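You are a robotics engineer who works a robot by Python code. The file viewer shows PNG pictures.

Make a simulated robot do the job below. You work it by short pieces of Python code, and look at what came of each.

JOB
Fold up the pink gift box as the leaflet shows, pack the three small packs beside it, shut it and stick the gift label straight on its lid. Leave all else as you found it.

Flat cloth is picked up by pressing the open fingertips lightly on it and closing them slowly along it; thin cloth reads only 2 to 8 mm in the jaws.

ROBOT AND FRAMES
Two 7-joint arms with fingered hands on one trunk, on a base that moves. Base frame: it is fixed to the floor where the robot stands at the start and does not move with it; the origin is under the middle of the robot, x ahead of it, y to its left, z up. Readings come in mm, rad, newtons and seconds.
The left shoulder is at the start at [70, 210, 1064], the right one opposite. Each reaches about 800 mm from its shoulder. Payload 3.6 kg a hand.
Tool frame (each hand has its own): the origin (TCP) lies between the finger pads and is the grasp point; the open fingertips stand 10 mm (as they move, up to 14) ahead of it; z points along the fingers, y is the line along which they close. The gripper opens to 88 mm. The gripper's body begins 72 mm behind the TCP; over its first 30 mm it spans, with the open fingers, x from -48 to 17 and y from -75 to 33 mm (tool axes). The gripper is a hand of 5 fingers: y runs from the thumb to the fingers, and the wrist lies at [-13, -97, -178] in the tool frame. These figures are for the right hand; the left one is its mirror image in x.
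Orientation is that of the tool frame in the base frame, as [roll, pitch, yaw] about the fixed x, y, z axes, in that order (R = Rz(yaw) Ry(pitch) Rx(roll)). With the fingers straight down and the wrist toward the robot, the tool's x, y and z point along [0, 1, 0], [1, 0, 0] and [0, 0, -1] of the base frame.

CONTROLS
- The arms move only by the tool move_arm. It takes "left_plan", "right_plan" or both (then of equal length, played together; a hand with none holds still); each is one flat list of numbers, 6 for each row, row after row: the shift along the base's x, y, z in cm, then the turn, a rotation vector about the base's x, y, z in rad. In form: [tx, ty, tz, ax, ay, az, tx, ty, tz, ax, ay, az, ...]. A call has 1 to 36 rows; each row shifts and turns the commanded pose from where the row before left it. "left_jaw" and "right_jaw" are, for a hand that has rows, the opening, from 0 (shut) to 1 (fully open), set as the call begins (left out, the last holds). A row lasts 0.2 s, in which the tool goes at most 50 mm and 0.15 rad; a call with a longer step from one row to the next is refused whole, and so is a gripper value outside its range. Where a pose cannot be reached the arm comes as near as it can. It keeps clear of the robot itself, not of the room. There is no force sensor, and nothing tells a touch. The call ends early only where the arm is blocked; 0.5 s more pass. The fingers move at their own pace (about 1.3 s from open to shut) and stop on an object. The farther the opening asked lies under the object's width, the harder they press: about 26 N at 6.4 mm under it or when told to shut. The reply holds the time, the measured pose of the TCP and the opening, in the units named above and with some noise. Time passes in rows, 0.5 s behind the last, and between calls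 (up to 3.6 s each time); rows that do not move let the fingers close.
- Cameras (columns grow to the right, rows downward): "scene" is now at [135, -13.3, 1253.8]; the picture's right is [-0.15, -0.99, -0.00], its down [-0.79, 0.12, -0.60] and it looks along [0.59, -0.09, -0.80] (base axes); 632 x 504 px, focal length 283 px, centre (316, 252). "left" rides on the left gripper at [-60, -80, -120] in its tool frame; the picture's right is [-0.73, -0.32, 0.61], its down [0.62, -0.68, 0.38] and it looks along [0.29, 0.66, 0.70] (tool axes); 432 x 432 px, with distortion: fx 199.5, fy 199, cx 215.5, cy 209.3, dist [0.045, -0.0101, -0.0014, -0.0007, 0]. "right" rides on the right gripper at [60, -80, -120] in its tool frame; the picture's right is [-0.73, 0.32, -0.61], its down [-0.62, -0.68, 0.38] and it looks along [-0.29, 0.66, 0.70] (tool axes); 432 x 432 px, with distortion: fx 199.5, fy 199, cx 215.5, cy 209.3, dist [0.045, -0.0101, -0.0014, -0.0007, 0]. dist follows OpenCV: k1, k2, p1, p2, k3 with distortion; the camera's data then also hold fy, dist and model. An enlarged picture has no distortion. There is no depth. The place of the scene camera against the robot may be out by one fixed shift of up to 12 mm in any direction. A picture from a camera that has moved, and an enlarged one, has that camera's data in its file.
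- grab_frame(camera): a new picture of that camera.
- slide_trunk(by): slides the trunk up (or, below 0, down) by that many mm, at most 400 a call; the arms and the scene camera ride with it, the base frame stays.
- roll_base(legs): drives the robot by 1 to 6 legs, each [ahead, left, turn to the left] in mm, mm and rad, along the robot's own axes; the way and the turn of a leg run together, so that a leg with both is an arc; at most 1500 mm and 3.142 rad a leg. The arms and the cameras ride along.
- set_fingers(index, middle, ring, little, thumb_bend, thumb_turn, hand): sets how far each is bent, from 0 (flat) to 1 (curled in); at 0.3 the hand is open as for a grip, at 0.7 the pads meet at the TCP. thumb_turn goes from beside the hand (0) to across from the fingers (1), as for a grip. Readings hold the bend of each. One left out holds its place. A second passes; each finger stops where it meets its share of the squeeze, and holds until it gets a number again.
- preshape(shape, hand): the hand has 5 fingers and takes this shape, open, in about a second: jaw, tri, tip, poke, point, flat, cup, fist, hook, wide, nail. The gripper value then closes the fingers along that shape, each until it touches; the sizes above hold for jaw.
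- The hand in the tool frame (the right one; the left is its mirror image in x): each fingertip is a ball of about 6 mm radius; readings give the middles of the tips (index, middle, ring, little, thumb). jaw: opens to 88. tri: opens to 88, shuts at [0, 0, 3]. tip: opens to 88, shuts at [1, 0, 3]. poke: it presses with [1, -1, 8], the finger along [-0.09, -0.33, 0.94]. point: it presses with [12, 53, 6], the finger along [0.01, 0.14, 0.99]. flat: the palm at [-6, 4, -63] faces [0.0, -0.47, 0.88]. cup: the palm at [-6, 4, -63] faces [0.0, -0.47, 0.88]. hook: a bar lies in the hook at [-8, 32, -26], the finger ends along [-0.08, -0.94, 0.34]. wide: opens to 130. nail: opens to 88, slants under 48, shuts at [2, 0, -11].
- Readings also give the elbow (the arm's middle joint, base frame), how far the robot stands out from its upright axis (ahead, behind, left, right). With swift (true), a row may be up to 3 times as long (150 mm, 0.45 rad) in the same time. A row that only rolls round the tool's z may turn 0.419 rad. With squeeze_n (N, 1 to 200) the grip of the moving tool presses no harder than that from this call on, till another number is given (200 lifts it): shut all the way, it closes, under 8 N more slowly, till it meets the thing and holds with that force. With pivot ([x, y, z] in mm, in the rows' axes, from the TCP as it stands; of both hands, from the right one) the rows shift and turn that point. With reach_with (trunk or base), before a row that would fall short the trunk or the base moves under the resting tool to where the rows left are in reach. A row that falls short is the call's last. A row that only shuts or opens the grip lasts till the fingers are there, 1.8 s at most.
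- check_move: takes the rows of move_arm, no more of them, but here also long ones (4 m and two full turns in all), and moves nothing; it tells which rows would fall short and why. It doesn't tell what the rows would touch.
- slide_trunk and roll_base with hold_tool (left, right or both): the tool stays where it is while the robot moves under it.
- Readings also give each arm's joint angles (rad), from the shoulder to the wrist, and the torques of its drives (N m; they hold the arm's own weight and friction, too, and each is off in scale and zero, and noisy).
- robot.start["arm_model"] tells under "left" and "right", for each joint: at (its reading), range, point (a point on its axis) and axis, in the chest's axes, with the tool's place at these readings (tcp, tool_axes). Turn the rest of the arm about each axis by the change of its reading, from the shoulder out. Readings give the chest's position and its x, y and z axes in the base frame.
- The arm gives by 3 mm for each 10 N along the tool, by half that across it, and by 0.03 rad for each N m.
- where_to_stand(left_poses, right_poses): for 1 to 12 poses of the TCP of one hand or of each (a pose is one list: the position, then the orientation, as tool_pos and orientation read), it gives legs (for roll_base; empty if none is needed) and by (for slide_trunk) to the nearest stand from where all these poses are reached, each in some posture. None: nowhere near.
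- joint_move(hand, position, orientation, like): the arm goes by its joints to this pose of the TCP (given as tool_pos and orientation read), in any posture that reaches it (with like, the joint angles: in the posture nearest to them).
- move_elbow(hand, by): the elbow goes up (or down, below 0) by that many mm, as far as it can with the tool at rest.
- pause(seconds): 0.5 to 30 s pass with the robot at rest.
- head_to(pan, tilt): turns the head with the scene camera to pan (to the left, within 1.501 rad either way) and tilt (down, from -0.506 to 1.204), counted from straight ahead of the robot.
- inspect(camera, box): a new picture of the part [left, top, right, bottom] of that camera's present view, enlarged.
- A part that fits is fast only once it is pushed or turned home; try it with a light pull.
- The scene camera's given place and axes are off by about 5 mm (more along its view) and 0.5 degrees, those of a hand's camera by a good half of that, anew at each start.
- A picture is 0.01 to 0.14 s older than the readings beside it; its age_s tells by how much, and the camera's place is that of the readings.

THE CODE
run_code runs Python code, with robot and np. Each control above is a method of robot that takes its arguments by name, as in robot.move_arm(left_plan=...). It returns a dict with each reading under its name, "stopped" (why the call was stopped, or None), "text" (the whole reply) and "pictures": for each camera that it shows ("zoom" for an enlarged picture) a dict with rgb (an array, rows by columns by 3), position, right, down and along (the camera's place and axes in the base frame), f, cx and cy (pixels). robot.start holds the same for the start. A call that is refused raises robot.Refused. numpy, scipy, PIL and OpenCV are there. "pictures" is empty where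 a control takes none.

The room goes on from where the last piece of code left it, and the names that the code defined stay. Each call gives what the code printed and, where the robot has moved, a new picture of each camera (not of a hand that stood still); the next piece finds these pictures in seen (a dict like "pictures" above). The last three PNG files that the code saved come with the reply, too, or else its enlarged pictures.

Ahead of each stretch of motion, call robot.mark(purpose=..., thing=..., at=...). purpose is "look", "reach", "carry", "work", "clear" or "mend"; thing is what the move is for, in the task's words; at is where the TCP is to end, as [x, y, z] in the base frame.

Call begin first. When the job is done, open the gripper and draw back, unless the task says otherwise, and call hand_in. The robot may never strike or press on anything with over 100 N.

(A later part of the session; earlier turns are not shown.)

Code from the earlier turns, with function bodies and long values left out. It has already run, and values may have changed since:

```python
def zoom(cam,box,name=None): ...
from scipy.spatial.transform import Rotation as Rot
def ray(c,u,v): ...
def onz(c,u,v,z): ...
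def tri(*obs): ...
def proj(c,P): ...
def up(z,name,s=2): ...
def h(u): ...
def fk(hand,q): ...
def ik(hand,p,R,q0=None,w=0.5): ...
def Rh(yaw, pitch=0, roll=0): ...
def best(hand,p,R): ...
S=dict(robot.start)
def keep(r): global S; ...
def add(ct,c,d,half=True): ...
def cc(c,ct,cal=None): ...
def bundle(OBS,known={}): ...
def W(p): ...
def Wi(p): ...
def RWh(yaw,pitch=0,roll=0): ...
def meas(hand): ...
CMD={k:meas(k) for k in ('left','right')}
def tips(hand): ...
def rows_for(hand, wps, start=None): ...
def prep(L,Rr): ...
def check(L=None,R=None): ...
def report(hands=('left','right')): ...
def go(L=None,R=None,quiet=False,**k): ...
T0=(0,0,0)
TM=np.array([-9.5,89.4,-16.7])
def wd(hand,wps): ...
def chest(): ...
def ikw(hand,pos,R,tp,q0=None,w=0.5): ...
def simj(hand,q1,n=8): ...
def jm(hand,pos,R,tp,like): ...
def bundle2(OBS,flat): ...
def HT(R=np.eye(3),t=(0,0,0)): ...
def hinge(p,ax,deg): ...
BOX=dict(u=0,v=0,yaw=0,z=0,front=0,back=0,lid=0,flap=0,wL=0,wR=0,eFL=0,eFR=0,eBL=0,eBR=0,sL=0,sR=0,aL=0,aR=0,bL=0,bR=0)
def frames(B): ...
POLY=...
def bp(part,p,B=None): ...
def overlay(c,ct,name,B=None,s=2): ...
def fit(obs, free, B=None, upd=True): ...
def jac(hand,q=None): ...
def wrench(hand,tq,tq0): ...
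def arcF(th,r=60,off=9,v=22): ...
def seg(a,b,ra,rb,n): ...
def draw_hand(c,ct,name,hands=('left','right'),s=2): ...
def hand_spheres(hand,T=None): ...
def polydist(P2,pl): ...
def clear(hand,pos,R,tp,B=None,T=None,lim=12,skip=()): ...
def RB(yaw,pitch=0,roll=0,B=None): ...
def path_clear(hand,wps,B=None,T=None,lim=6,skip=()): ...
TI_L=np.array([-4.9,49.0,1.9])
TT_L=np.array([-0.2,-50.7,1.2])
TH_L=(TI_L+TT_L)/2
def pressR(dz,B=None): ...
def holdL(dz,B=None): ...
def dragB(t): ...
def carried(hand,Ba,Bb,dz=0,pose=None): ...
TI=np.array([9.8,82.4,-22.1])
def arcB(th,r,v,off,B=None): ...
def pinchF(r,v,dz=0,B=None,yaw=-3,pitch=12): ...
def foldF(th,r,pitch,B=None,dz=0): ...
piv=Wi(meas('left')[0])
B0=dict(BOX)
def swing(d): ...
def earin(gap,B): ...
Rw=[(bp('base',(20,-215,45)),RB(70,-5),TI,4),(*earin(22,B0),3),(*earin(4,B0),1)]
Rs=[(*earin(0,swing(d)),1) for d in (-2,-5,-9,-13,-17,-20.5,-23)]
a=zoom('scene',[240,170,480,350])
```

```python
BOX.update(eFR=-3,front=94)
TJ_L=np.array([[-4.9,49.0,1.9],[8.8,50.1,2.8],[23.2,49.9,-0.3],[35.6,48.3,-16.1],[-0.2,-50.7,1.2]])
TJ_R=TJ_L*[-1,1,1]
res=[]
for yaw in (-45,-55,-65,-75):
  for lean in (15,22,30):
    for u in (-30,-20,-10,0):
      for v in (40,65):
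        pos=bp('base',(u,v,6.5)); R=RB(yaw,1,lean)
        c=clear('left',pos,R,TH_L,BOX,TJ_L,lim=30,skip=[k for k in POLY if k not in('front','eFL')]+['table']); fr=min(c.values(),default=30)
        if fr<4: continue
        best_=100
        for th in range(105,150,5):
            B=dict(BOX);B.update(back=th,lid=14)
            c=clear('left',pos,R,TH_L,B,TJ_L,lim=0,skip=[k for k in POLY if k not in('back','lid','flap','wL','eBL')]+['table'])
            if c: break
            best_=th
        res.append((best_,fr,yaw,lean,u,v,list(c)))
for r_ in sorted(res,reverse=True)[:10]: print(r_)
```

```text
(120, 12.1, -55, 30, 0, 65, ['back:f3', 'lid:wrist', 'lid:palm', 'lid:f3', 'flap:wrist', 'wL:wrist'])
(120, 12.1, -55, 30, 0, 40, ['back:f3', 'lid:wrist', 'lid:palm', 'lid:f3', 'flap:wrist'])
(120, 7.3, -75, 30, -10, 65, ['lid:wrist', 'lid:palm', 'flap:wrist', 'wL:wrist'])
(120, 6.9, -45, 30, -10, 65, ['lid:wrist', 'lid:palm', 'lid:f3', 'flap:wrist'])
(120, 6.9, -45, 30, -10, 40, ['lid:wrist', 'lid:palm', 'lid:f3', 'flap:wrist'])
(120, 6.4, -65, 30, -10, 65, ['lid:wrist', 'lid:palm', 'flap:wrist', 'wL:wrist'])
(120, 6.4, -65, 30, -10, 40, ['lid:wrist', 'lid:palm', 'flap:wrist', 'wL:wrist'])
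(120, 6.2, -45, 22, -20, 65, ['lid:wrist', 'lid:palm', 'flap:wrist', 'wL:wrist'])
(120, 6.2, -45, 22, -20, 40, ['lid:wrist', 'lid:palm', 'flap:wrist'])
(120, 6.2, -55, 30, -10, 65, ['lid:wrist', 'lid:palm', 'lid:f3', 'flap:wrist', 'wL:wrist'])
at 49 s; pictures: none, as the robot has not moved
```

```python
def holdL(dz,B=None): return (bp('base',(-10,55,6.5+dz),B),RB(-56,1.5,25,B),TH_L)
pl,Rl=CMD['left']
Lw=[(Wi(pl),Rl,T0,3),(Wi(pl)+[3,0,45],Rl,T0,2),(*holdL(75),7)]
def sweep(th,r_,v,off,yaw,pitch=3): return (arcB(th,r_,v,off),RB(yaw,pitch),TI)
Rw=[(bp('base',(-30,-200,45)),RB(84,-6),TI,2),(bp('base',(110,-235,35)),RB(70,0),TI,5),(*sweep(0,140,-200,-8,66),2),(*sweep(0,140,-197,20,66),2)]
path_clear('left',Lw,T=TJ_L); path_clear('right',Rw); print(wd('right',Rw))
print(robot.check_move(**prep(Lw,Rw)[0])['text'][:100])
robot.mark(purpose='reach',thing='base and lid of the gift box',at=(W(Rw[-1][0])-Rw[-1][1]@TI).tolist())
go(Lw,Rw,left_jaw=1.0)
a=zoom('scene',[240,170,480,350]); overlay(a,'scene','a.png')
```

```text
[330. 359. 380. 402. 423. 444. 465. 509. 554. 560. 566.]
TOO LONG right 58.402681588957634 0.053147573984652745
every row is in reach
left fingertips at the last pose, as now bent (base frame): [[595.0, -466.0, 8
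TOO LONG right 58.402681588957634 0.053147573984652745
Traceback (most recent call last):
  File "code50", line 10, in <module>
    go(Lw,Rw,left_jaw=1.0)
    ~~^^^^^^^^^^^^^^^^^^^^
  File "code14", line 39, in go
    kw,ends,n=prep(L,R); r=keep(robot.move_arm(**kw,**k)); CMD.update(ends)
                                ~~~~~~~~~~~~~~^^^^^^^^^^
Refused: row 8 steps farther than a row can; nothing moved
at 49 s; pictures: scene
```

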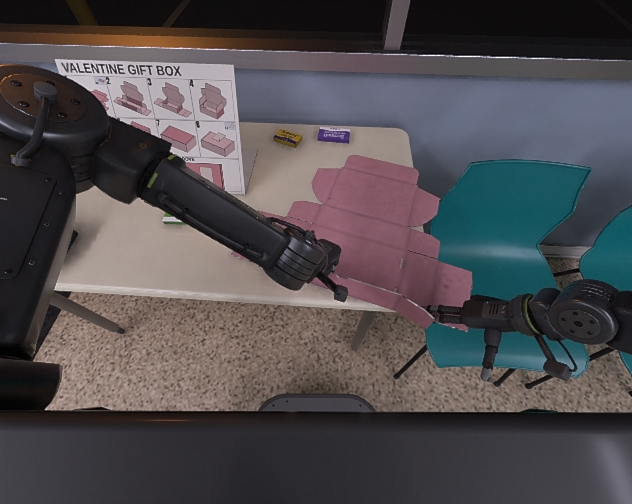

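```python
Rw[2]=(*sweep(0,140,-200,-8,66),3)
path_clear('right',Rw,lim=10)
go(Lw,Rw,left_jaw=1.0)
a=zoom('scene',[240,170,480,350]); overlay(a,'scene','a.png')
```

```text
left tcp [  2.3 -21.6 845.7] err [ 0.   1.8 -1.3] rot [-0.2  0.1  0.2] w 83.3 elbow [ -97.4  286.1 1194.7]
   tips [[10.3, -70.9, 842.7], [24.2, -67.4, 848.1], [35.6, -64.5, 855.6], [39.2, -60.3, 877.2], [-9.3, 26.9, 843.1]]
   q [1.785, 0.318, -2.299, 2.018, 0.346, -0.618, 1.059] tq [12.07, 1.26, 3.31, -0.55, -0.21, 0.03, 0.01] bend [0.3, 0.3, 0.3, 0.3, 0.33, 0.97]
right tcp [  85.2 -403.8  716.7] err [-1.4 -0.9  0.1] rot [ 0.2 -0.   0. ] w 125.5 elbow [-240.5 -438.9 1012.5]
   tips [[133.3, -338.7, 742.0], [152.0, -345.7, 738.8], [93.1, -426.4, 769.0], [99.7, -432.0, 771.9], [-0.7, -361.9, 782.3]]
   q [0.764, 0.932, -1.07, 0.911, 2.068, -0.829, -1.33] tq [10.96, 8.0, 4.73, 1.31, 0.38, 0.16, -0.02] bend [0.0, 0.0, 1.0, 1.0, 0.3, 0.07]
at 52 s; pictures: scene, right, left, a.png
```

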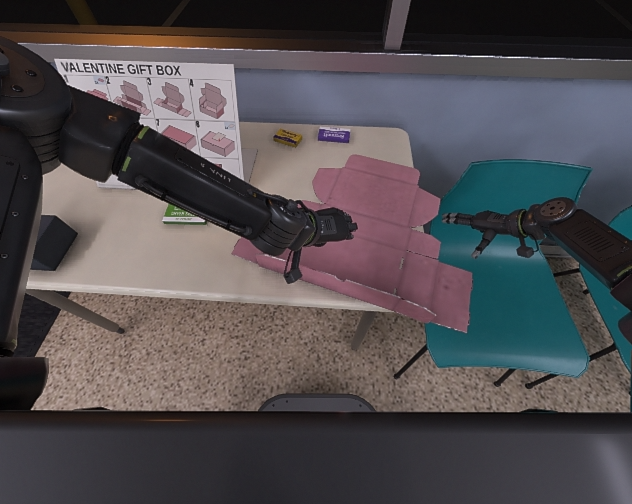

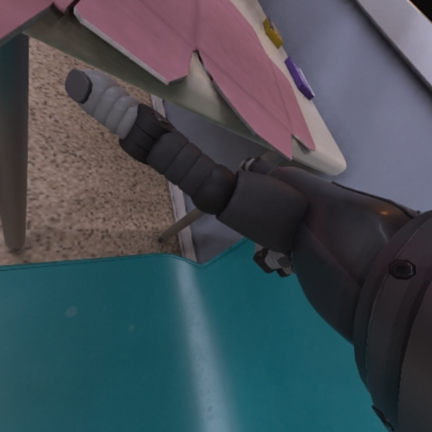

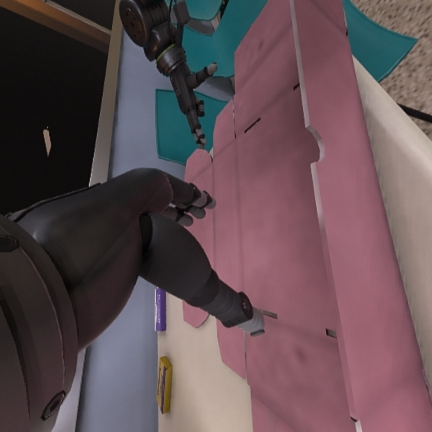

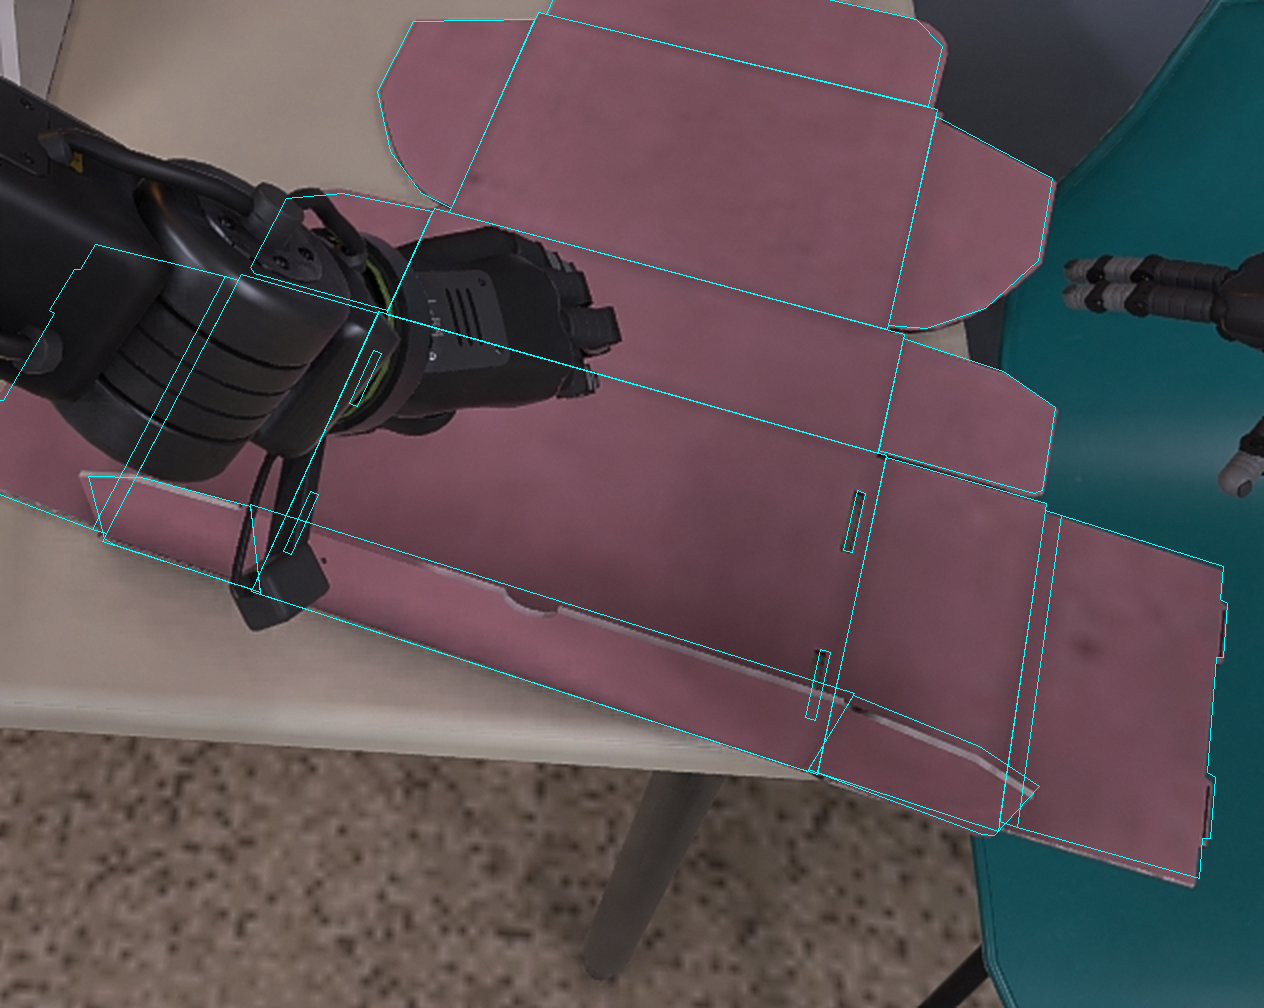

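```python
BOX.update(front=91,eFR=-1)
CMD['left']=meas('left')
Lw=[(*holdL(30),1),(*holdL(6),1),(*holdL(-3),1),(*holdL(-8),1)]
Rw=[(*sweep(0,140,-197,20,66),2),(*sweep(0,140,-158,20,66),2)]
path_clear('left',Lw[:2],T=TJ_L,lim=10); path_clear('right',Rw,lim=10)
plan=[(6,138,-155,12,67),(16,135,-140,10,70),(28,128,-126,10,76),(42,120,-118,10,83),(56,112,-112,10,89),(70,106,-108,9,93),(84,104,-106,9,95),(97,104,-106,8,95),(108,104,-106,8,95),(116,104,-106,8,95)]
Rs=[(*sweep(*p_),1) for p_ in plan]
for p_ in plan:
    B=dict(BOX);B['back']=p_[0]; print(p_[0],clear('right',*sweep(*p_),B,lim=5))
print(wd('right',Rw+Rs)); print(robot.check_move(**prep(Lw,Rw+Rs)[0])['text'][:100])
robot.mark(purpose='reach',thing='base and lid of the gift box',at=(W(Rw[-1][0])-Rw[-1][1]@TI).tolist())
go(Lw,Rw)
```

```text
left 2 {'base:f0': 6.1, 'base:thumb': 5.9, 'table:f0': 8.6, 'table:thumb': 8.4}
   right 3 {'wR:f0': 9.9}
   right 4 {'wR:f1': 0.1, 'wR:f0': -0.1}
6 {'wR:f1': -6.8, 'wR:f0': -5.4}
16 {'wR:f1': -6.3, 'wR:f0': -6.5}
28 {'wR:f1': -7.2, 'wR:f0': -6.5}
42 {'lid:f0': 4.4, 'wR:f1': -7.6, 'wR:f0': -6.4}
56 {'lid:f0': 1.8, 'wR:f1': -4.3, 'wR:f0': -7.2, 'wR:palm': -4.5}
70 {'lid:f0': 0.1, 'wR:f0': -8.0, 'wR:palm': -9.6}
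84 {'lid:f0': 0.5, 'wR:f0': 0.7, 'wR:palm': 0.3}
97 {'lid:f0': -0.8, 'wR:f0': 0.2}
108 {'lid:f0': -1.0, 'wR:f0': 0.5}
116 {'lid:f0': -1.2, 'wR:f0': 0.7}
[564. 564. 560. 556. 547. 538. 532. 525. 515. 499. 479. 456. 438. 426.]
every row is in reach
left fingertips at the last pose, as now bent (base frame): [[615.0, -509.0, 7
left tcp [  1.3 -25.4 769.8] err [-1.  -2.   5.8] rot [-0.3 -0.4 -0.4] w 85.8 elbow [ -94.6  285.9 1116.2]
   tips [[11.1, -74.3, 767.6], [22.8, -71.4, 772.5], [34.1, -68.6, 780.1], [37.5, -64.4, 801.7], [-8.6, 24.7, 767.5]]
   q [1.503, 0.319, -2.253, 1.843, 0.173, -0.623, 1.005] tq [6.79, 1.1, -0.89, 0.24, 0.63, 0.29, 0.16] bend [0.3, 0.3, 0.3, 0.3, 0.3, 0.98]
right tcp [  99.3 -366.8  716.9] err [-0.1 -0.6  0.3] rot [ 0.2 -0.   0. ] w 124.7 elbow [-231.8 -427.9 1012.5]
   tips [[146.4, -303.4, 742.7], [166.1, -308.7, 739.0], [107.3, -389.4, 769.2], [113.8, -395.0, 772.1], [13.4, -324.9, 782.5]]
   q [0.791, 0.885, -1.105, 0.955, 1.997, -0.773, -1.225] tq [11.54, 6.29, 5.67, 1.76, 0.48, 0.4, -0.01] bend [0.01, 0.0, 1.0, 1.0, 0.3, 0.07]
at 54 s; pictures: scene, right, left
```

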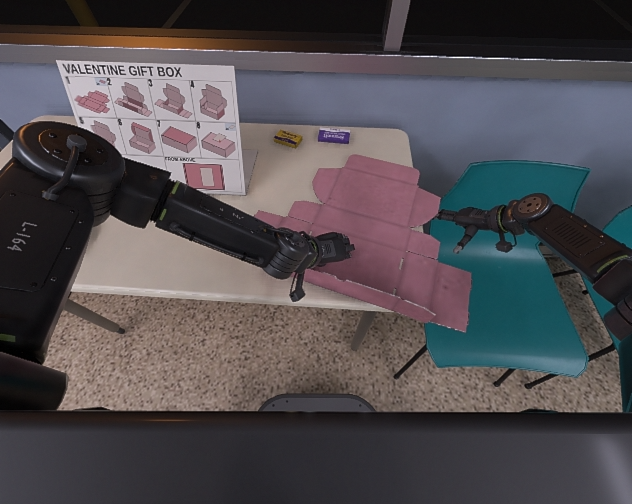

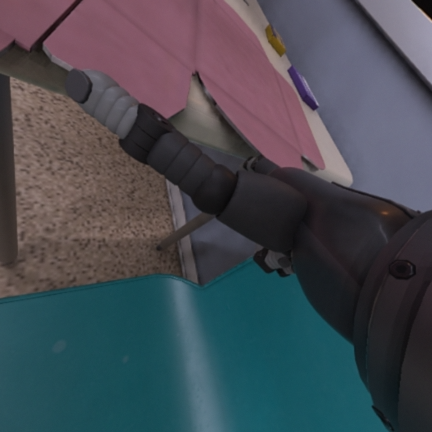

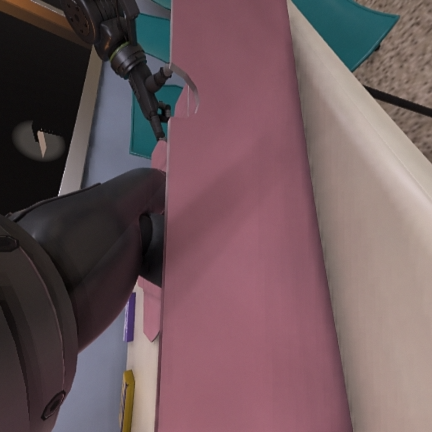

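```python
robot.mark(purpose='work',thing='fold up the back wall and lid of the gift box',at=(W(Rs[-1][0])-Rs[-1][1]@TI).tolist())
go(None,Rs)
BOX.update(back=108,lid=12)
a=zoom('scene',[220,170,480,370]); overlay(a,'scene','a.png')
```

```text
right tcp [ -14.3 -273.7  833.7] err [-0.6 -0.3  0.1] rot [ 0.5 -0.  -0. ] w 127.1 elbow [-291.9 -489.6 1079.3]
   tips [[0.0, -196.6, 856.8], [16.0, -190.7, 856.4], [3.5, -290.0, 886.0], [12.0, -291.7, 888.9], [-109.9, -279.0, 899.1]]
   q [0.838, 1.239, -1.141, 1.754, 1.932, -0.93, -1.101] tq [8.57, 3.07, 5.9, 3.58, 1.0, 0.2, -0.06] bend [0.01, 0.0, 1.0, 1.0, 0.3, 0.07]
at 57 s; pictures: scene, right, a.png
```

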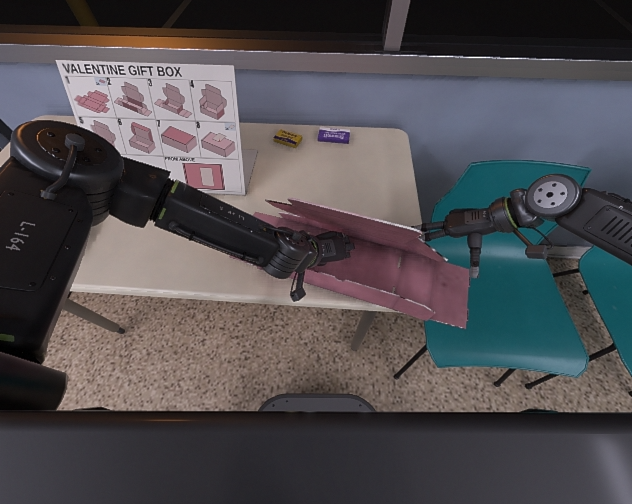

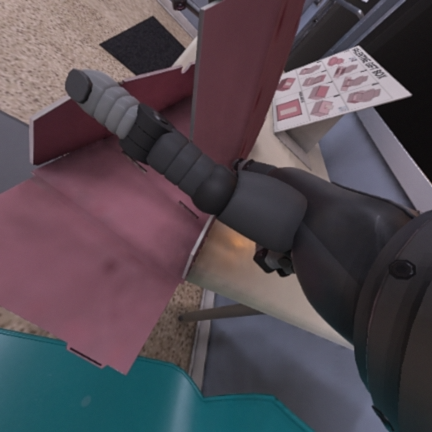

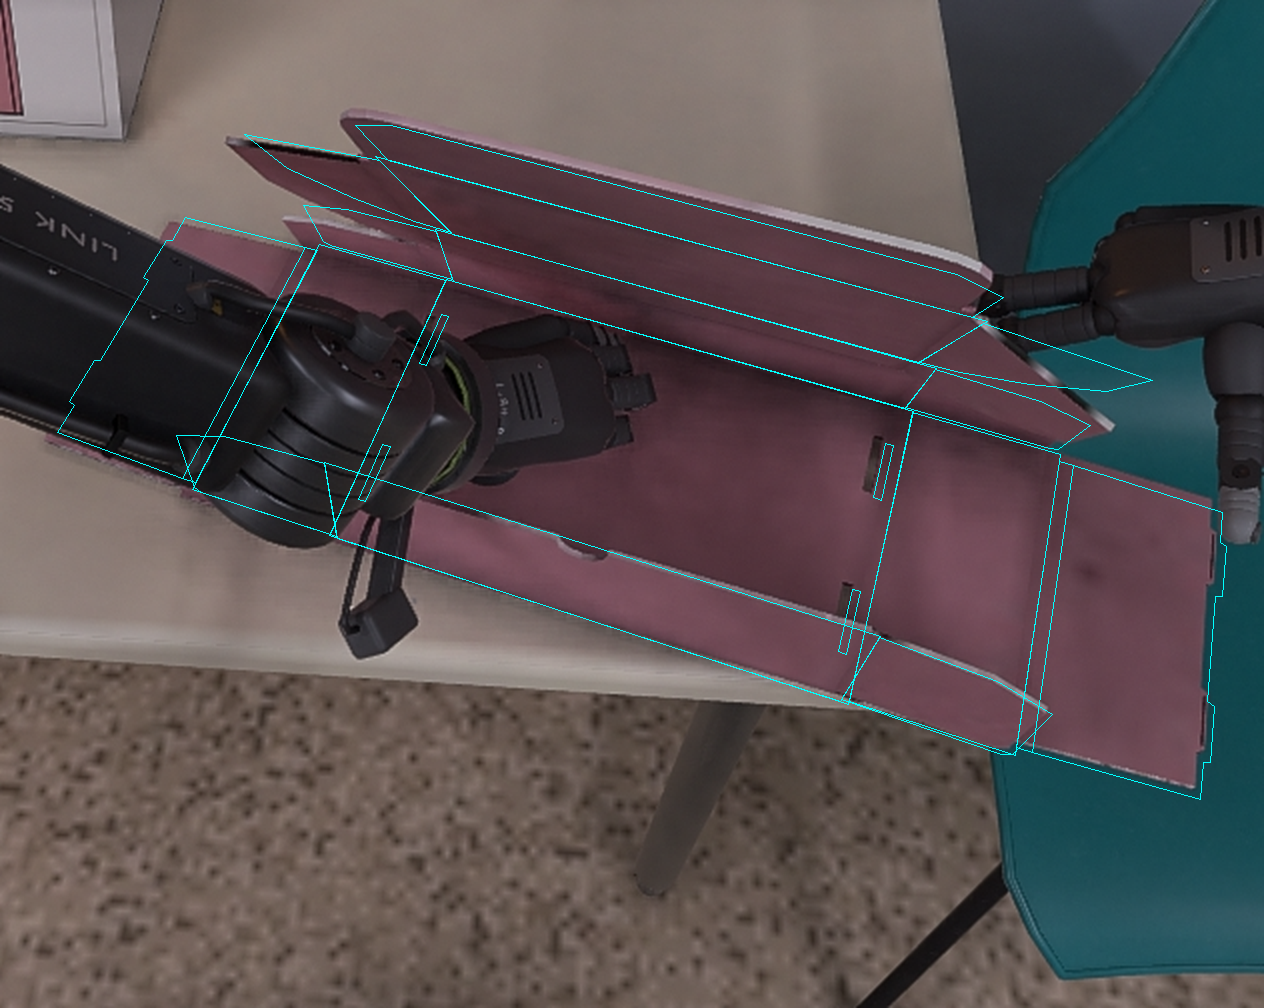

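```python
BOX['wR']=30
fit([(a,'scene','base',(58,-117),(879,436)),(a,'scene','base',(25.5,-117),(869,492)),(a,'scene','base',(-25.5,-117),(848,583)),(a,'scene','bL',(73,274),(170,222)),(a,'scene','bR',(-73,-274),(1194,786)),(a,'scene','bR',(73,-274),(1210,500)),
 (a,'scene','eBL',(134,194.5),(284,219)),(a,'scene','wL',(279,176),(226,143)),(a,'scene','lid',(309,112),(362,160)),(a,'scene','lid',(309,-112),(976,322)),(a,'scene','wR',(279,-176),(1108,431))],['u','v','yaw','back','lid','wR'])
overlay(a,'scene','a.png')
overlay(seen['right'],'right','b.png')
pl,Rl=meas('left')
for d in (0,8,14,20,26):
    B=dict(BOX);B['back']+=d; print(round(B['back']),clear('left',Wi(pl),Rl,T0,B,lim=14,skip=('base','table')))
```

```text
{'u': -7.0, 'v': -73.8, 'yaw': -18.2, 'back': 114.2, 'lid': 3.6, 'wR': 20.2} res mm [-0.3  0.5 -0.9 -0.1  0.1  0.2  0.5  0.  -0.6 -0.4 -0.3 -0.1  0.7 -0.1  0.5  0.5 -0.6  0.7 -0.5 -1.7  1.3  1. ]
114 {}
122 {'back:f2': 13.9, 'back:f3': 5.0, 'lid:f2': 12.5, 'lid:palm': 7.2, 'lid:f3': 4.0}
128 {'back:f2': 6.4, 'back:f3': -2.4, 'lid:f1': 13.8, 'lid:f2': 3.9, 'lid:wrist': -3.0, 'lid:palm': -5.1, 'lid:f3': -5.6, 'flap:wrist': -7.7, 'wL:wrist': 3.4}
134 {'back:f1': 9.2, 'back:f2': -0.8, 'back:f3': -6.4, 'lid:f1': 5.0, 'lid:f2': -4.8, 'lid:wrist': -26.5, 'lid:palm': -15.5, 'lid:f3': -5.8, 'flap:wrist': -35.0, 'wL:wrist': -11.4}
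140 {'back:f1': 2.2, 'back:f2': -6.0, 'back:f3': -3.5, 'lid:f1': -4.2, 'lid:f2': -7.2, 'lid:cam': 6.3, 'lid:f0': 9.2, 'lid:wrist': -32.5, 'lid:palm': -18.0, 'lid:f3': 1.9, 'lid:thumb': 8.0, 'flap:cam': 6.9, 'flap:wrist': -30.6, 'wL:wrist': -12.9}
at 57 s; pictures: a.png, b.png
```

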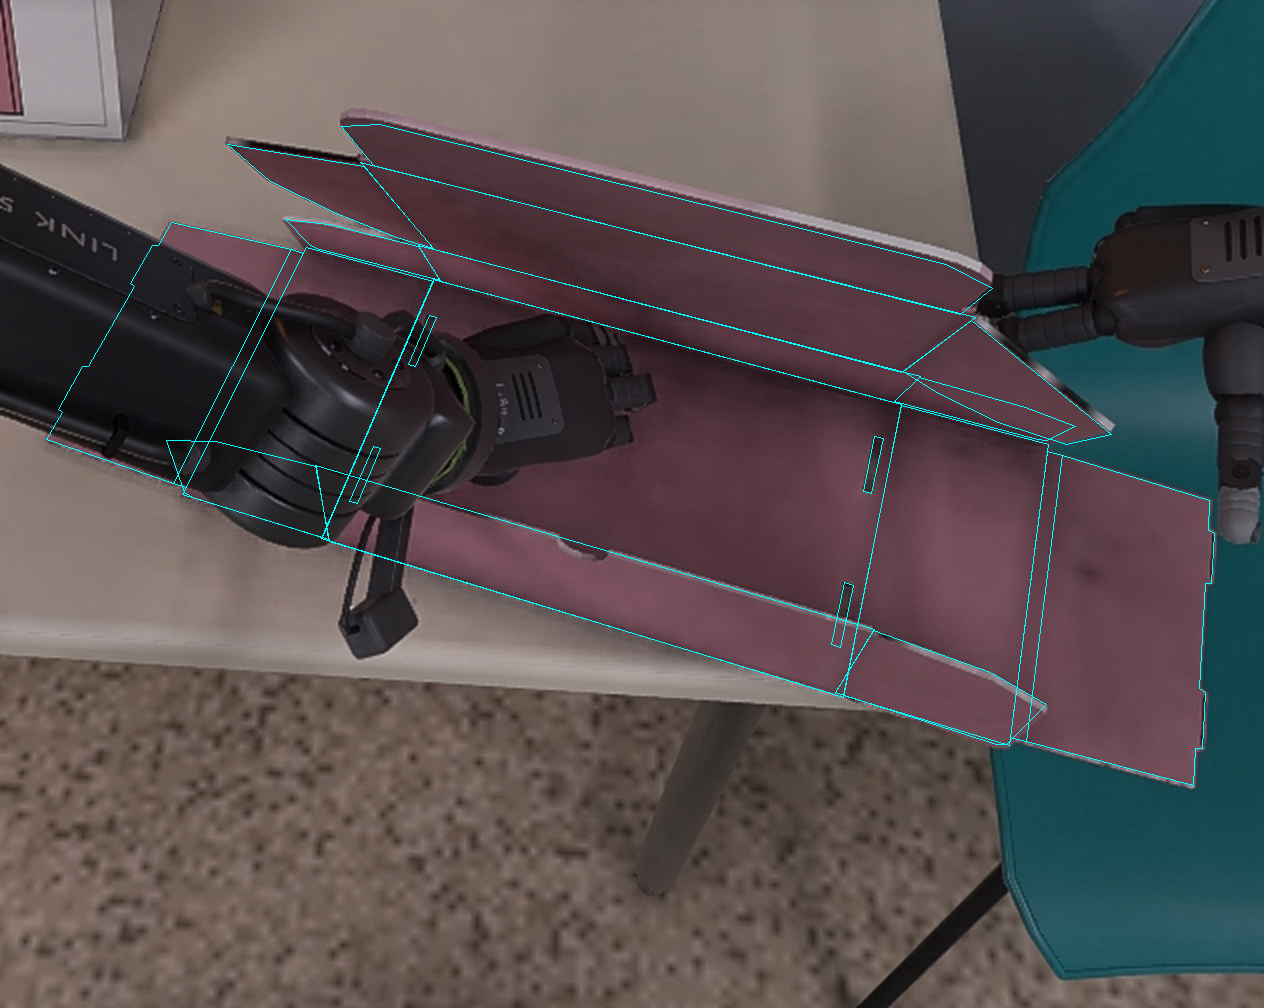

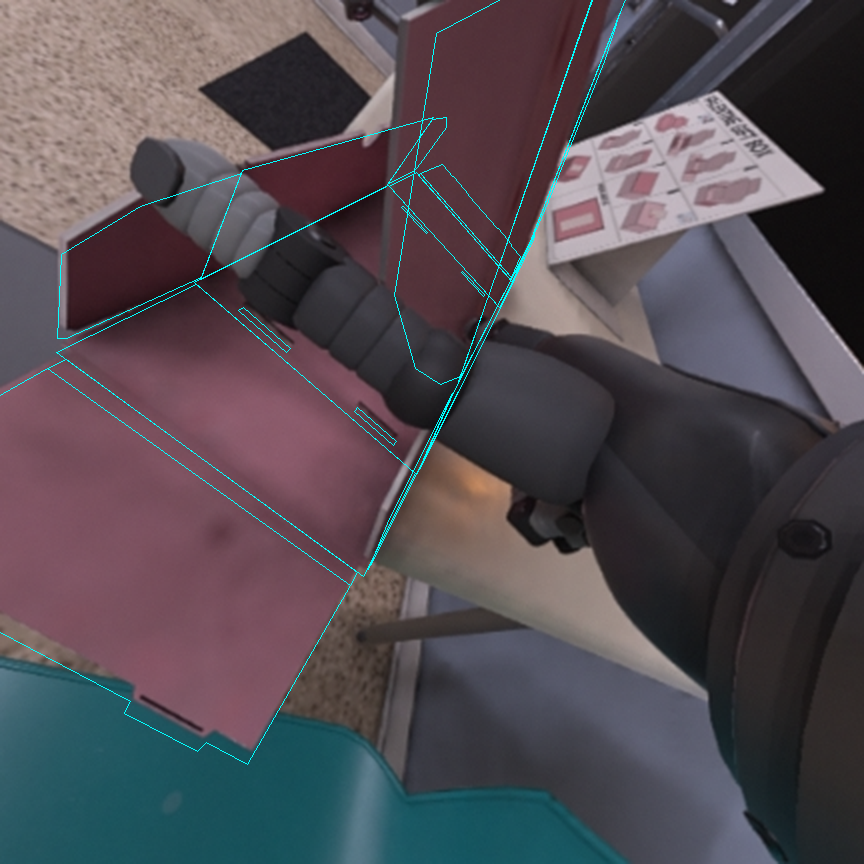

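```python
pc,Rc=CMD['left']; pm,Rm=meas('left')
ax=(Rm@(TI_L-TT_L)); ax/=np.linalg.norm(ax)
def lean(d,pose):
    p,R=pose; return (Wi(p+R@TH_L),Rot.from_rotvec(ax*np.radians(d)).as_matrix()@R,TH_L)
for d in (0,6,10,14):
    for th in (128,133):
        B=dict(BOX);B['back']=th; print(d,th,clear('left',*lean(d,(pm,Rm)),B,lim=6,skip=('base','table')))
```

```text
0 128 {'back:f3': -2.1, 'lid:f2': 4.2, 'lid:wrist': -2.3, 'lid:palm': -4.7, 'lid:f3': -5.3, 'flap:wrist': -6.9, 'wL:wrist': 4.0}
0 133 {'back:f2': 0.5, 'back:f3': -6.5, 'lid:f2': -3.0, 'lid:wrist': -21.9, 'lid:palm': -14.0, 'lid:f3': -8.0, 'flap:wrist': -29.6, 'wL:wrist': -9.4}
6 128 {'back:f3': 0.4, 'lid:palm': 0.7, 'lid:f3': -1.9}
6 133 {'back:f2': 3.9, 'back:f3': -5.8, 'lid:f2': -0.3, 'lid:wrist': -8.8, 'lid:palm': -10.1, 'lid:f3': -7.8, 'flap:wrist': -13.8, 'wL:wrist': 5.7}
10 128 {'front:palm': 0.3, 'back:f3': 1.8, 'lid:palm': 4.6, 'lid:f3': 0.7}
10 133 {'front:palm': 0.3, 'back:f2': 5.1, 'back:f3': -4.1, 'lid:f2': 1.7, 'lid:wrist': 0.4, 'lid:palm': -6.4, 'lid:f3': -7.5, 'flap:wrist': -2.9}
14 128 {'front:palm': -5.3, 'front:thumb': 2.8, 'back:f3': 3.1, 'lid:f3': 2.7}
14 133 {'front:palm': -5.3, 'front:thumb': 2.8, 'back:f3': -3.1, 'lid:f2': 3.9, 'lid:palm': -2.5, 'lid:f3': -5.4}
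at 57 s; pictures: none, as the robot has not moved
```

```python
BOX.update(u=-8.3,v=-78.2,yaw=-19.3)  # the pose the sweep was planned in
Rs=[(*sweep(t,104,-106,8,95),1) for t in (121,126,130,133,133,124,110,95)]+[(*sweep(80,104,-108,10,95),1),(*sweep(68,100,-120,14,95),1)]
Lw=[(*lean(9,(pc,Rc)),3),(*lean(9,(pc,Rc)),3),(*lean(-5,(pc,Rc)),4)]
print(robot.check_move(**prep(Lw,Rs)[0])['text'][:100])
robot.mark(purpose='work',thing='fold up the back wall and lid of the gift box',at=(W(Rs[-1][0])-Rs[-1][1]@TI).tolist())
go(Lw,Rs)
BOX.update(u=-7,v=-73.8,yaw=-18.2,back=83,lid=1,wR=12)
a=zoom('scene',[220,110,480,350]); overlay(a,'scene','a.png')
```

```text
every row is in reach
left fingertips at the last pose, as now bent (base frame): [[613.0, -505.0, 7
left tcp [  3.6 -24.7 772.1] err [ 1.1 -1.4  8.3] rot [-0.4 -0.6 -0.1] w 77.3 elbow [ -97.8  290.1 1125.8]
   tips [[11.5, -68.1, 768.0], [25.4, -70.6, 774.0], [37.3, -67.6, 780.6], [42.5, -63.0, 801.7], [-7.3, 21.5, 769.6]]
   q [1.538, 0.323, -2.257, 1.819, 0.284, -0.524, 0.979] tq [4.04, 0.81, -3.15, 1.68, 1.12, 0.44, 0.06] bend [0.35, 0.3, 0.3, 0.31, 0.38, 0.99]
right tcp [  66.1 -315.   825.6] err [0.6 0.9 1.5] rot [0.1 0.2 0.1] w 125.8 elbow [-232.  -456.5 1058.8]
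   tips [[76.8, -235.8, 850.0], [96.0, -231.8, 846.0], [84.2, -330.8, 877.9], [92.7, -332.5, 880.8], [-29.2, -320.2, 891.4]]
   q [0.955, 1.014, -1.122, 1.279, 1.981, -1.141, -1.316] tq [10.39, 6.02, 6.16, 1.61, 0.36, 0.19, -0.09] bend [0.0, 0.0, 1.0, 1.0, 0.3, 0.07]
at 61 s; pictures: scene, right, left, a.png
```

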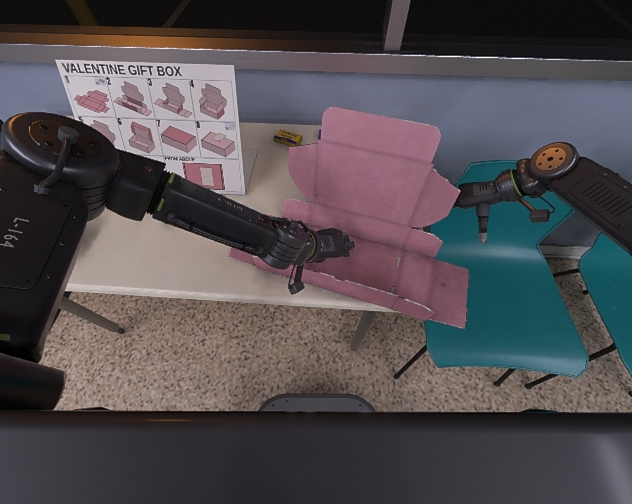

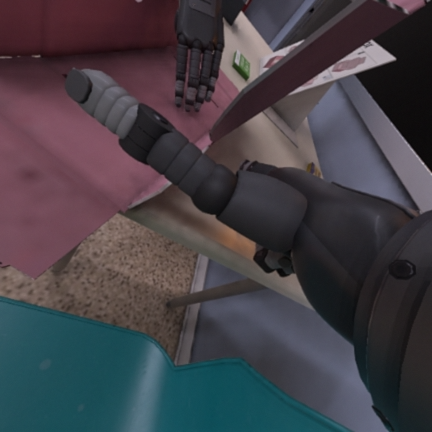

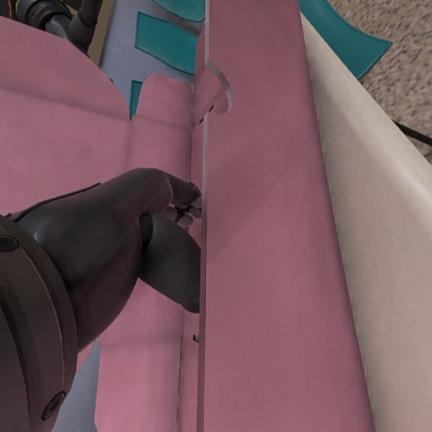

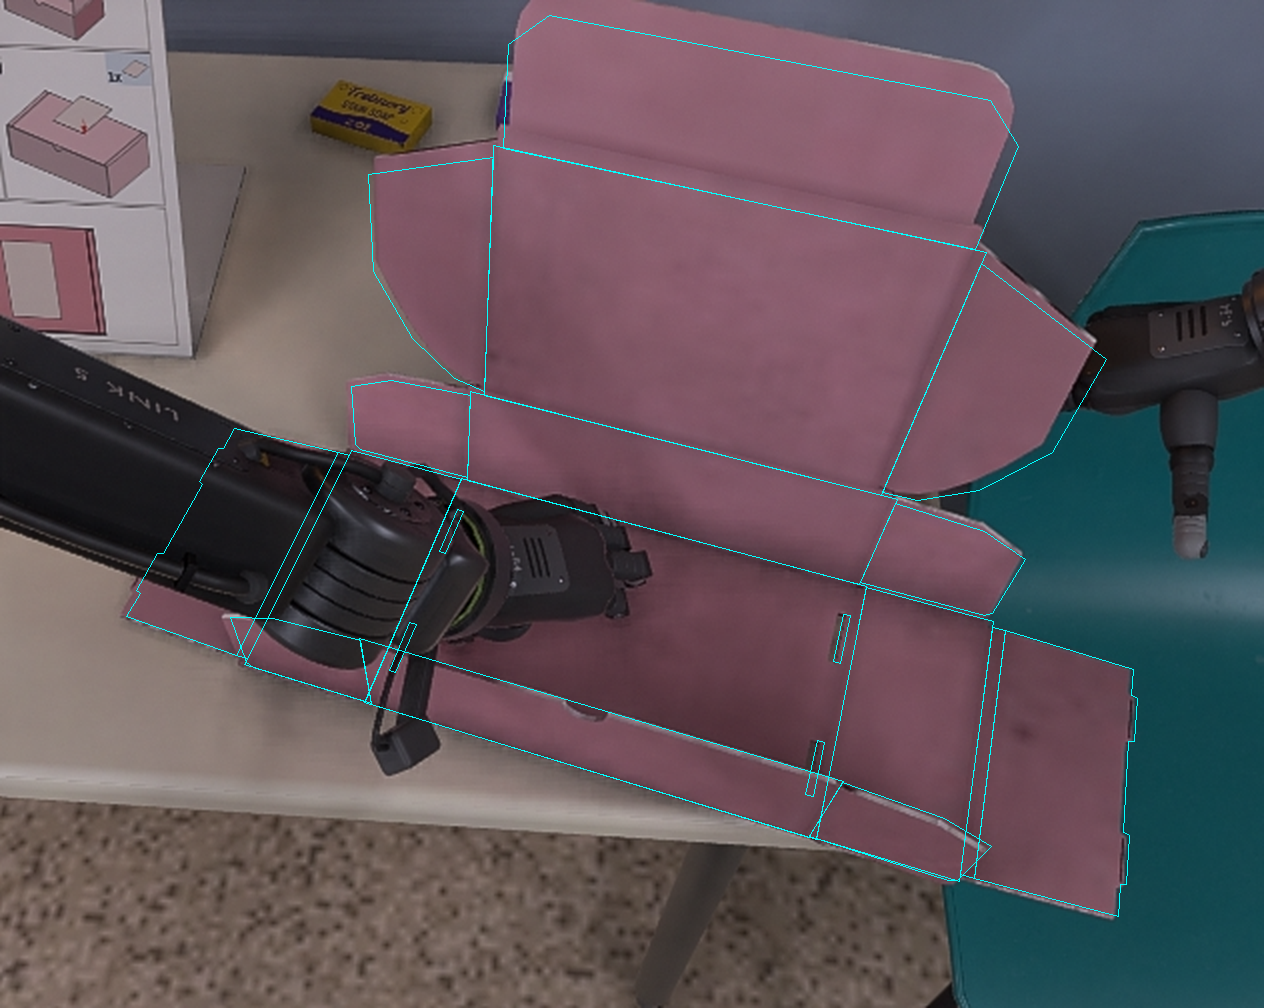

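```python
fit([(a,'scene','eBL',(134,194.5),(349,381)),(a,'scene','wL',(279,176),(376,157)),(a,'scene','lid',(309,112),(500,138)),(a,'scene','lid',(309,-112),(982,226)),(a,'scene','wR',(279,-176),(1095,342)),(a,'scene','eBR',(134,-194.5),(1023,553)),(a,'scene','bR',(-73,-274),(1116,915)),(a,'scene','bR',(73,-274),(1131,668)),(a,'scene','bL',(-73,274),(123,615))],['u','v','yaw','back','lid','wR'])
def mind(hand,pos,R,tp,B,part,T=None,only=None):
    sp,lab=hand_spheres(hand,T); 
    if only: sp=sp[np.isin(lab,only)]
    P=Wi(W(pos)+(sp[:,:3]-np.array(tp))@R.T); F=frames(B)[part]; L=(P-F[:3,3])@F[:3,:3]
    return (np.hypot(polydist(L[:,:2],POLY[part]),np.maximum(np.abs(L[:,2]+1.25)-1.25,0))-sp[:,3]).min()
def touch(hand,part,pt,R,tp,B,gap=0,side=-1,T=None,only=None):
    n=frames(B)[part][:3,2]*side; p0=bp(part,pt,B); d=45.
    while d>-20 and mind(hand,p0+n*d,R,tp,B,part,T,only)>0: d-=0.5
    return (p0+n*(d+gap),R,tp)
def Bw(**k):
    B=dict(BOX); B.update(k); return B
TP=(TI+TM)/2
def earBR(th,gap=0,yaw=None):
    yaw=np.interp(th,[0,45,90,135],[88,85,80,72]) if yaw is None else yaw
    return touch('right','eBR',(81+33,-175),RB(yaw,-10),TP,Bw(eBR=th),gap)
def earFR(th,gap=0,yaw=None):
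    yaw=np.interp(th,[0,45,90,135],[90,90,92,98]) if yaw is None else yaw
    return touch('right','eFR',(-81-33,-175),RB(yaw,-10),TP,Bw(eFR=th),gap)
def inbox(p): 
    F=frames(BOX)['base']; return (np.array(p)-F[:3,3])@F[:3,:3]
for th in (0,30,60,90,115,135):
    w=earBR(th); print('B',th,inbox(w[0]),clear('right',*w,Bw(eBR=th),lim=8),ikw('right',*w)[1:3])
for th in (0,30,60,90,115,135):
    w=earFR(th); print('F',th,inbox(w[0]),clear('right',*w,Bw(eFR=th,eBR=88),lim=8),ikw('right',*w)[1:3],wd('right',[(*w,1)]))
```

```text
{'u': -6.8, 'v': -72.1, 'yaw': -18.1, 'back': 78.3, 'lid': 1.8, 'wR': 18.3} res mm [ 0.7  0.3 -0.8  1.3 -0.  -5.1  1.   2.1  1.5  1.  -0.9 -0.6 -0.4 -0.3 -1.2 -0.3  0.2  1.3]
B 0 [ 109.3 -175.    27.8] {'eBR:f0': -0.4} (np.float64(0.0006551495540939415), np.float64(0.44349595414687515))
B 30 [  73.3 -174.9   35.3] {'eBR:f0': -0.2} (np.float64(0.0004923549736429308), np.float64(0.49483221690973556))
B 60 [  46.4 -156.4   40.9] {'eBR:f1': 4.8, 'eBR:f0': -0.1} (np.float64(0.0003346508249329446), np.float64(0.542043421276723))
B 90 [  34.4 -130.    43.4] {'eBR:f1': -0.1, 'eBR:f0': 4.2} (np.float64(0.0002772323692708385), np.float64(0.5488129397477373))
B 115 [  34.2 -108.8   43.4] {'eBR:f1': -0.4} (np.float64(0.0003199429242832722), np.float64(0.4973351898694225))
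B 135 [ 39.6 -92.6  42.3] {'eBR:f1': -0.3} (np.float64(0.00035886655385004395), np.float64(0.4845278566927065))
F 0 [ -98.4 -175.    33.3] {'eFR:f1': -0.2} (np.float64(0.001046714725349742), np.float64(0.2301683196469524)) [302.]
F 30 [ -68.3 -176.4   32.8] {'eFR:f1': -0.0} (np.float64(0.0005850320609962416), np.float64(0.3275249506224136)) [327.]
F 60 [ -40.7 -160.7   32.3] {'eFR:f1': -0.2} (np.float64(0.00035317016503622837), np.float64(0.41428285502179074)) [348.]
F 90 [ -25.9 -131.5   32. ] {'eFR:f1': -0.4, 'eFR:f0': 7.6} (np.float64(0.00032479686936929625), np.float64(0.46369777525809397)) [361.]
F 115 [ -27.7 -104.7   32.1] {'eFR:f1': -0.0, 'eFR:f0': 1.0} (np.float64(0.0003393749968082385), np.float64(0.4834305767183338)) [365.]
F 135 [-34.8 -89.   32.2] {'eFR:f1': 4.6, 'eFR:f0': -0.1} (np.float64(0.0003554563637502464), np.float64(0.483119843314896)) [365.]
at 61 s; pictures: none, as the robot has not moved
```

```python
def bx(p): return bp('base',p)
Rw=[(bx((128,-160,60)),RB(90,-4),TP,2),(*earBR(0,12),2)]+[(*earBR(t,-1),1) for t in (5,30,55,80,100,120,133,141)]+[(*earBR(115,2),1),(*earBR(85,8),1)]
Rw+=[(bx((-10,-185,45)),RB(85,-10),TP,2),(bx((-65,-218,38)),RB(90,-10),TP,2),(bx((-106,-215,34)),RB(90,-10),TP,1),(*earFR(0,9),1)]
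path_clear('right',Rw,skip=('eBR',)); print(wd('right',Rw))
pc,Rc=CMD['left']; Lw=[(Wi(pc)+[0,0,2],Rc,T0,2)]
print(robot.check_move(**prep(Lw,Rw)[0])['text'][:100])
robot.mark(purpose='work',thing='fold in the back right ear of the gift box',at=(W(Rw[-1][0])-Rw[-1][1]@TP).tolist())
go(Lw,Rw)
BOX.update(eBR=88)
a=zoom('scene',[300,190,480,340]); overlay(a,'scene','a.png')
```

```text
[507. 498. 495. 492. 473. 439. 408. 386. 375. 368. 366. 369. 368. 385. 372. 361. 350. 339. 309. 295.]
every row is in reach
left fingertips at the last pose, as now bent (base frame): [[613.0, -504.0, 7
left tcp [  2.8 -23.9 772. ] err [ 0.2 -0.6  6.2] rot [-0.4 -0.5 -0.1] w 76.1 elbow [ -95.5  289.9 1124.4]
   tips [[10.6, -67.4, 767.9], [24.5, -69.8, 773.8], [36.4, -66.8, 780.4], [41.6, -62.2, 801.5], [-8.7, 22.8, 771.0]]
   q [1.532, 0.325, -2.255, 1.815, 0.283, -0.518, 0.977] tq [7.05, 0.62, -2.37, 1.18, 0.93, 0.13, -0.02] bend [0.35, 0.3, 0.3, 0.31, 0.38, 0.98]
right tcp [-190.3 -289.3  792.1] err [ 0.  -0.5 -0.2] rot [ 0.1 -0.2  0. ] w 125.4 elbow [-381.5 -513.7 1150.2]
   tips [[-175.0, -206.3, 798.6], [-154.3, -206.1, 792.4], [-170.0, -294.8, 845.7], [-161.5, -296.5, 848.5], [-281.5, -273.3, 862.0]]
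   q [0.63, 1.628, -1.358, 2.314, 1.391, -0.609, -0.648] tq [3.33, 7.74, 4.75, 1.67, 0.07, 0.24, -0.04] bend [0.0, 0.0, 1.0, 1.0, 0.3, 0.07]
at 68 s; pictures: scene, right, a.png
```

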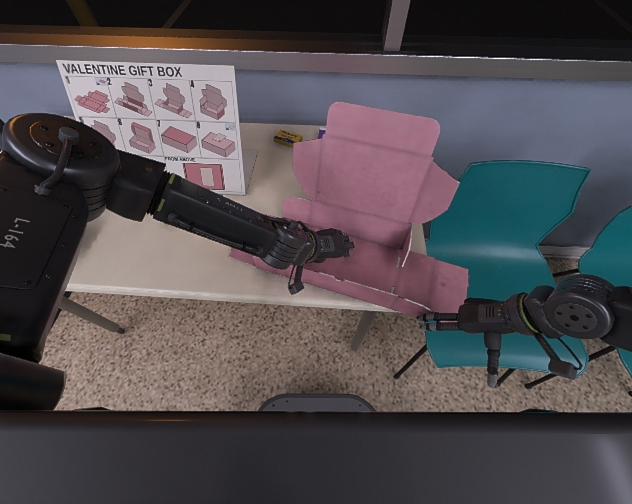

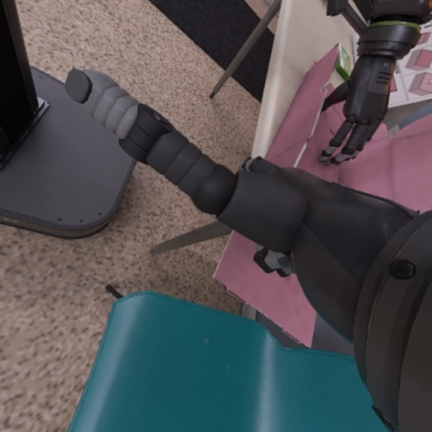

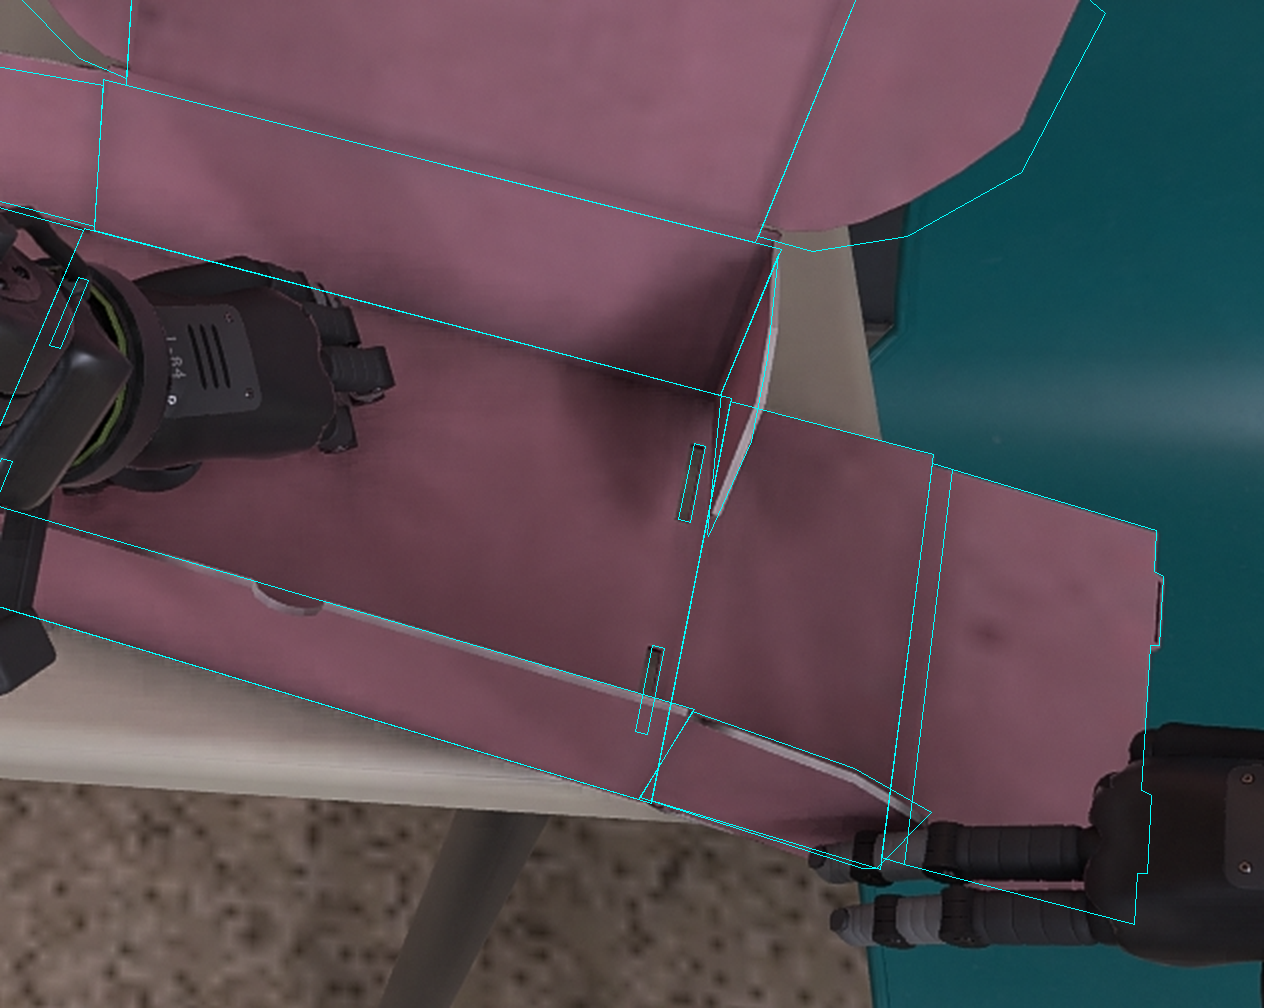

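```python
BOX.update(back=75)
Rw=[(*earFR(t,-1),1) for t in (5,30,55,80,100,120,133,141)]+[(*earFR(115,2),1),(*earFR(88,8),1)]
Rw+=[(bx((-10,-215,55)),RB(90,-5),TP,2),(bx((0,-290,50)),RB(86,3),TP,2)]
path_clear('right',Rw,skip=('eFR',)); print(wd('right',Rw))
print(robot.check_move(**prep(None,Rw)[0])['text'][:100])
robot.mark(purpose='work',thing='fold in the front right ear of the gift box',at=(W(Rw[-1][0])-Rw[-1][1]@TP).tolist())
go(None,Rw)
robot.mark(purpose='reach',thing='right side wall of the gift box',at=W(bx((-9,-335,-25))).tolist())
r=keep(robot.preshape(shape='wide',hand='right')); print(S['right_fingertips'],S['right_bend'],S['right_grip_width'])
BOX.update(eFR=88)
a=zoom('scene',[300,190,480,340]); overlay(a,'scene','a.png')
```

```text
[310. 330. 348. 360. 366. 368. 368. 366. 368. 363. 374. 390. 414. 443.]
every row is in reach
right fingertips at the last pose, as now bent (base frame): [[553.0, -803.0, 
right tcp [-128.1 -428.3  789.7] err [ 0.4 -1.8  0.6] rot [0.3 0.1 0.3] w 125.4 elbow [-381.6 -513.1 1150. ]
   tips [[-108.6, -349.9, 814.9], [-87.5, -349.8, 810.3], [-112.3, -446.4, 842.0], [-104.2, -449.2, 844.9], [-223.3, -420.9, 855.5]]
   q [0.674, 1.639, -1.363, 1.688, 2.499, -0.794, -1.789] tq [3.29, 10.7, 5.05, -0.28, 0.23, -0.13, -0.1] bend [0.0, 0.0, 1.0, 1.0, 0.3, 0.07]
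[[5.7, 69.3, -12.1], [-8.5, 71.4, -10.9], [-24.8, 62.1, -9.9], [-38.9, 56.2, -21.5], [9.7, -69.6, -11.1]] [0.13, 0.15, 0.21, 0.18, 0.0, 1.0] 129.1
at 75 s; pictures: scene, right, a.png
```

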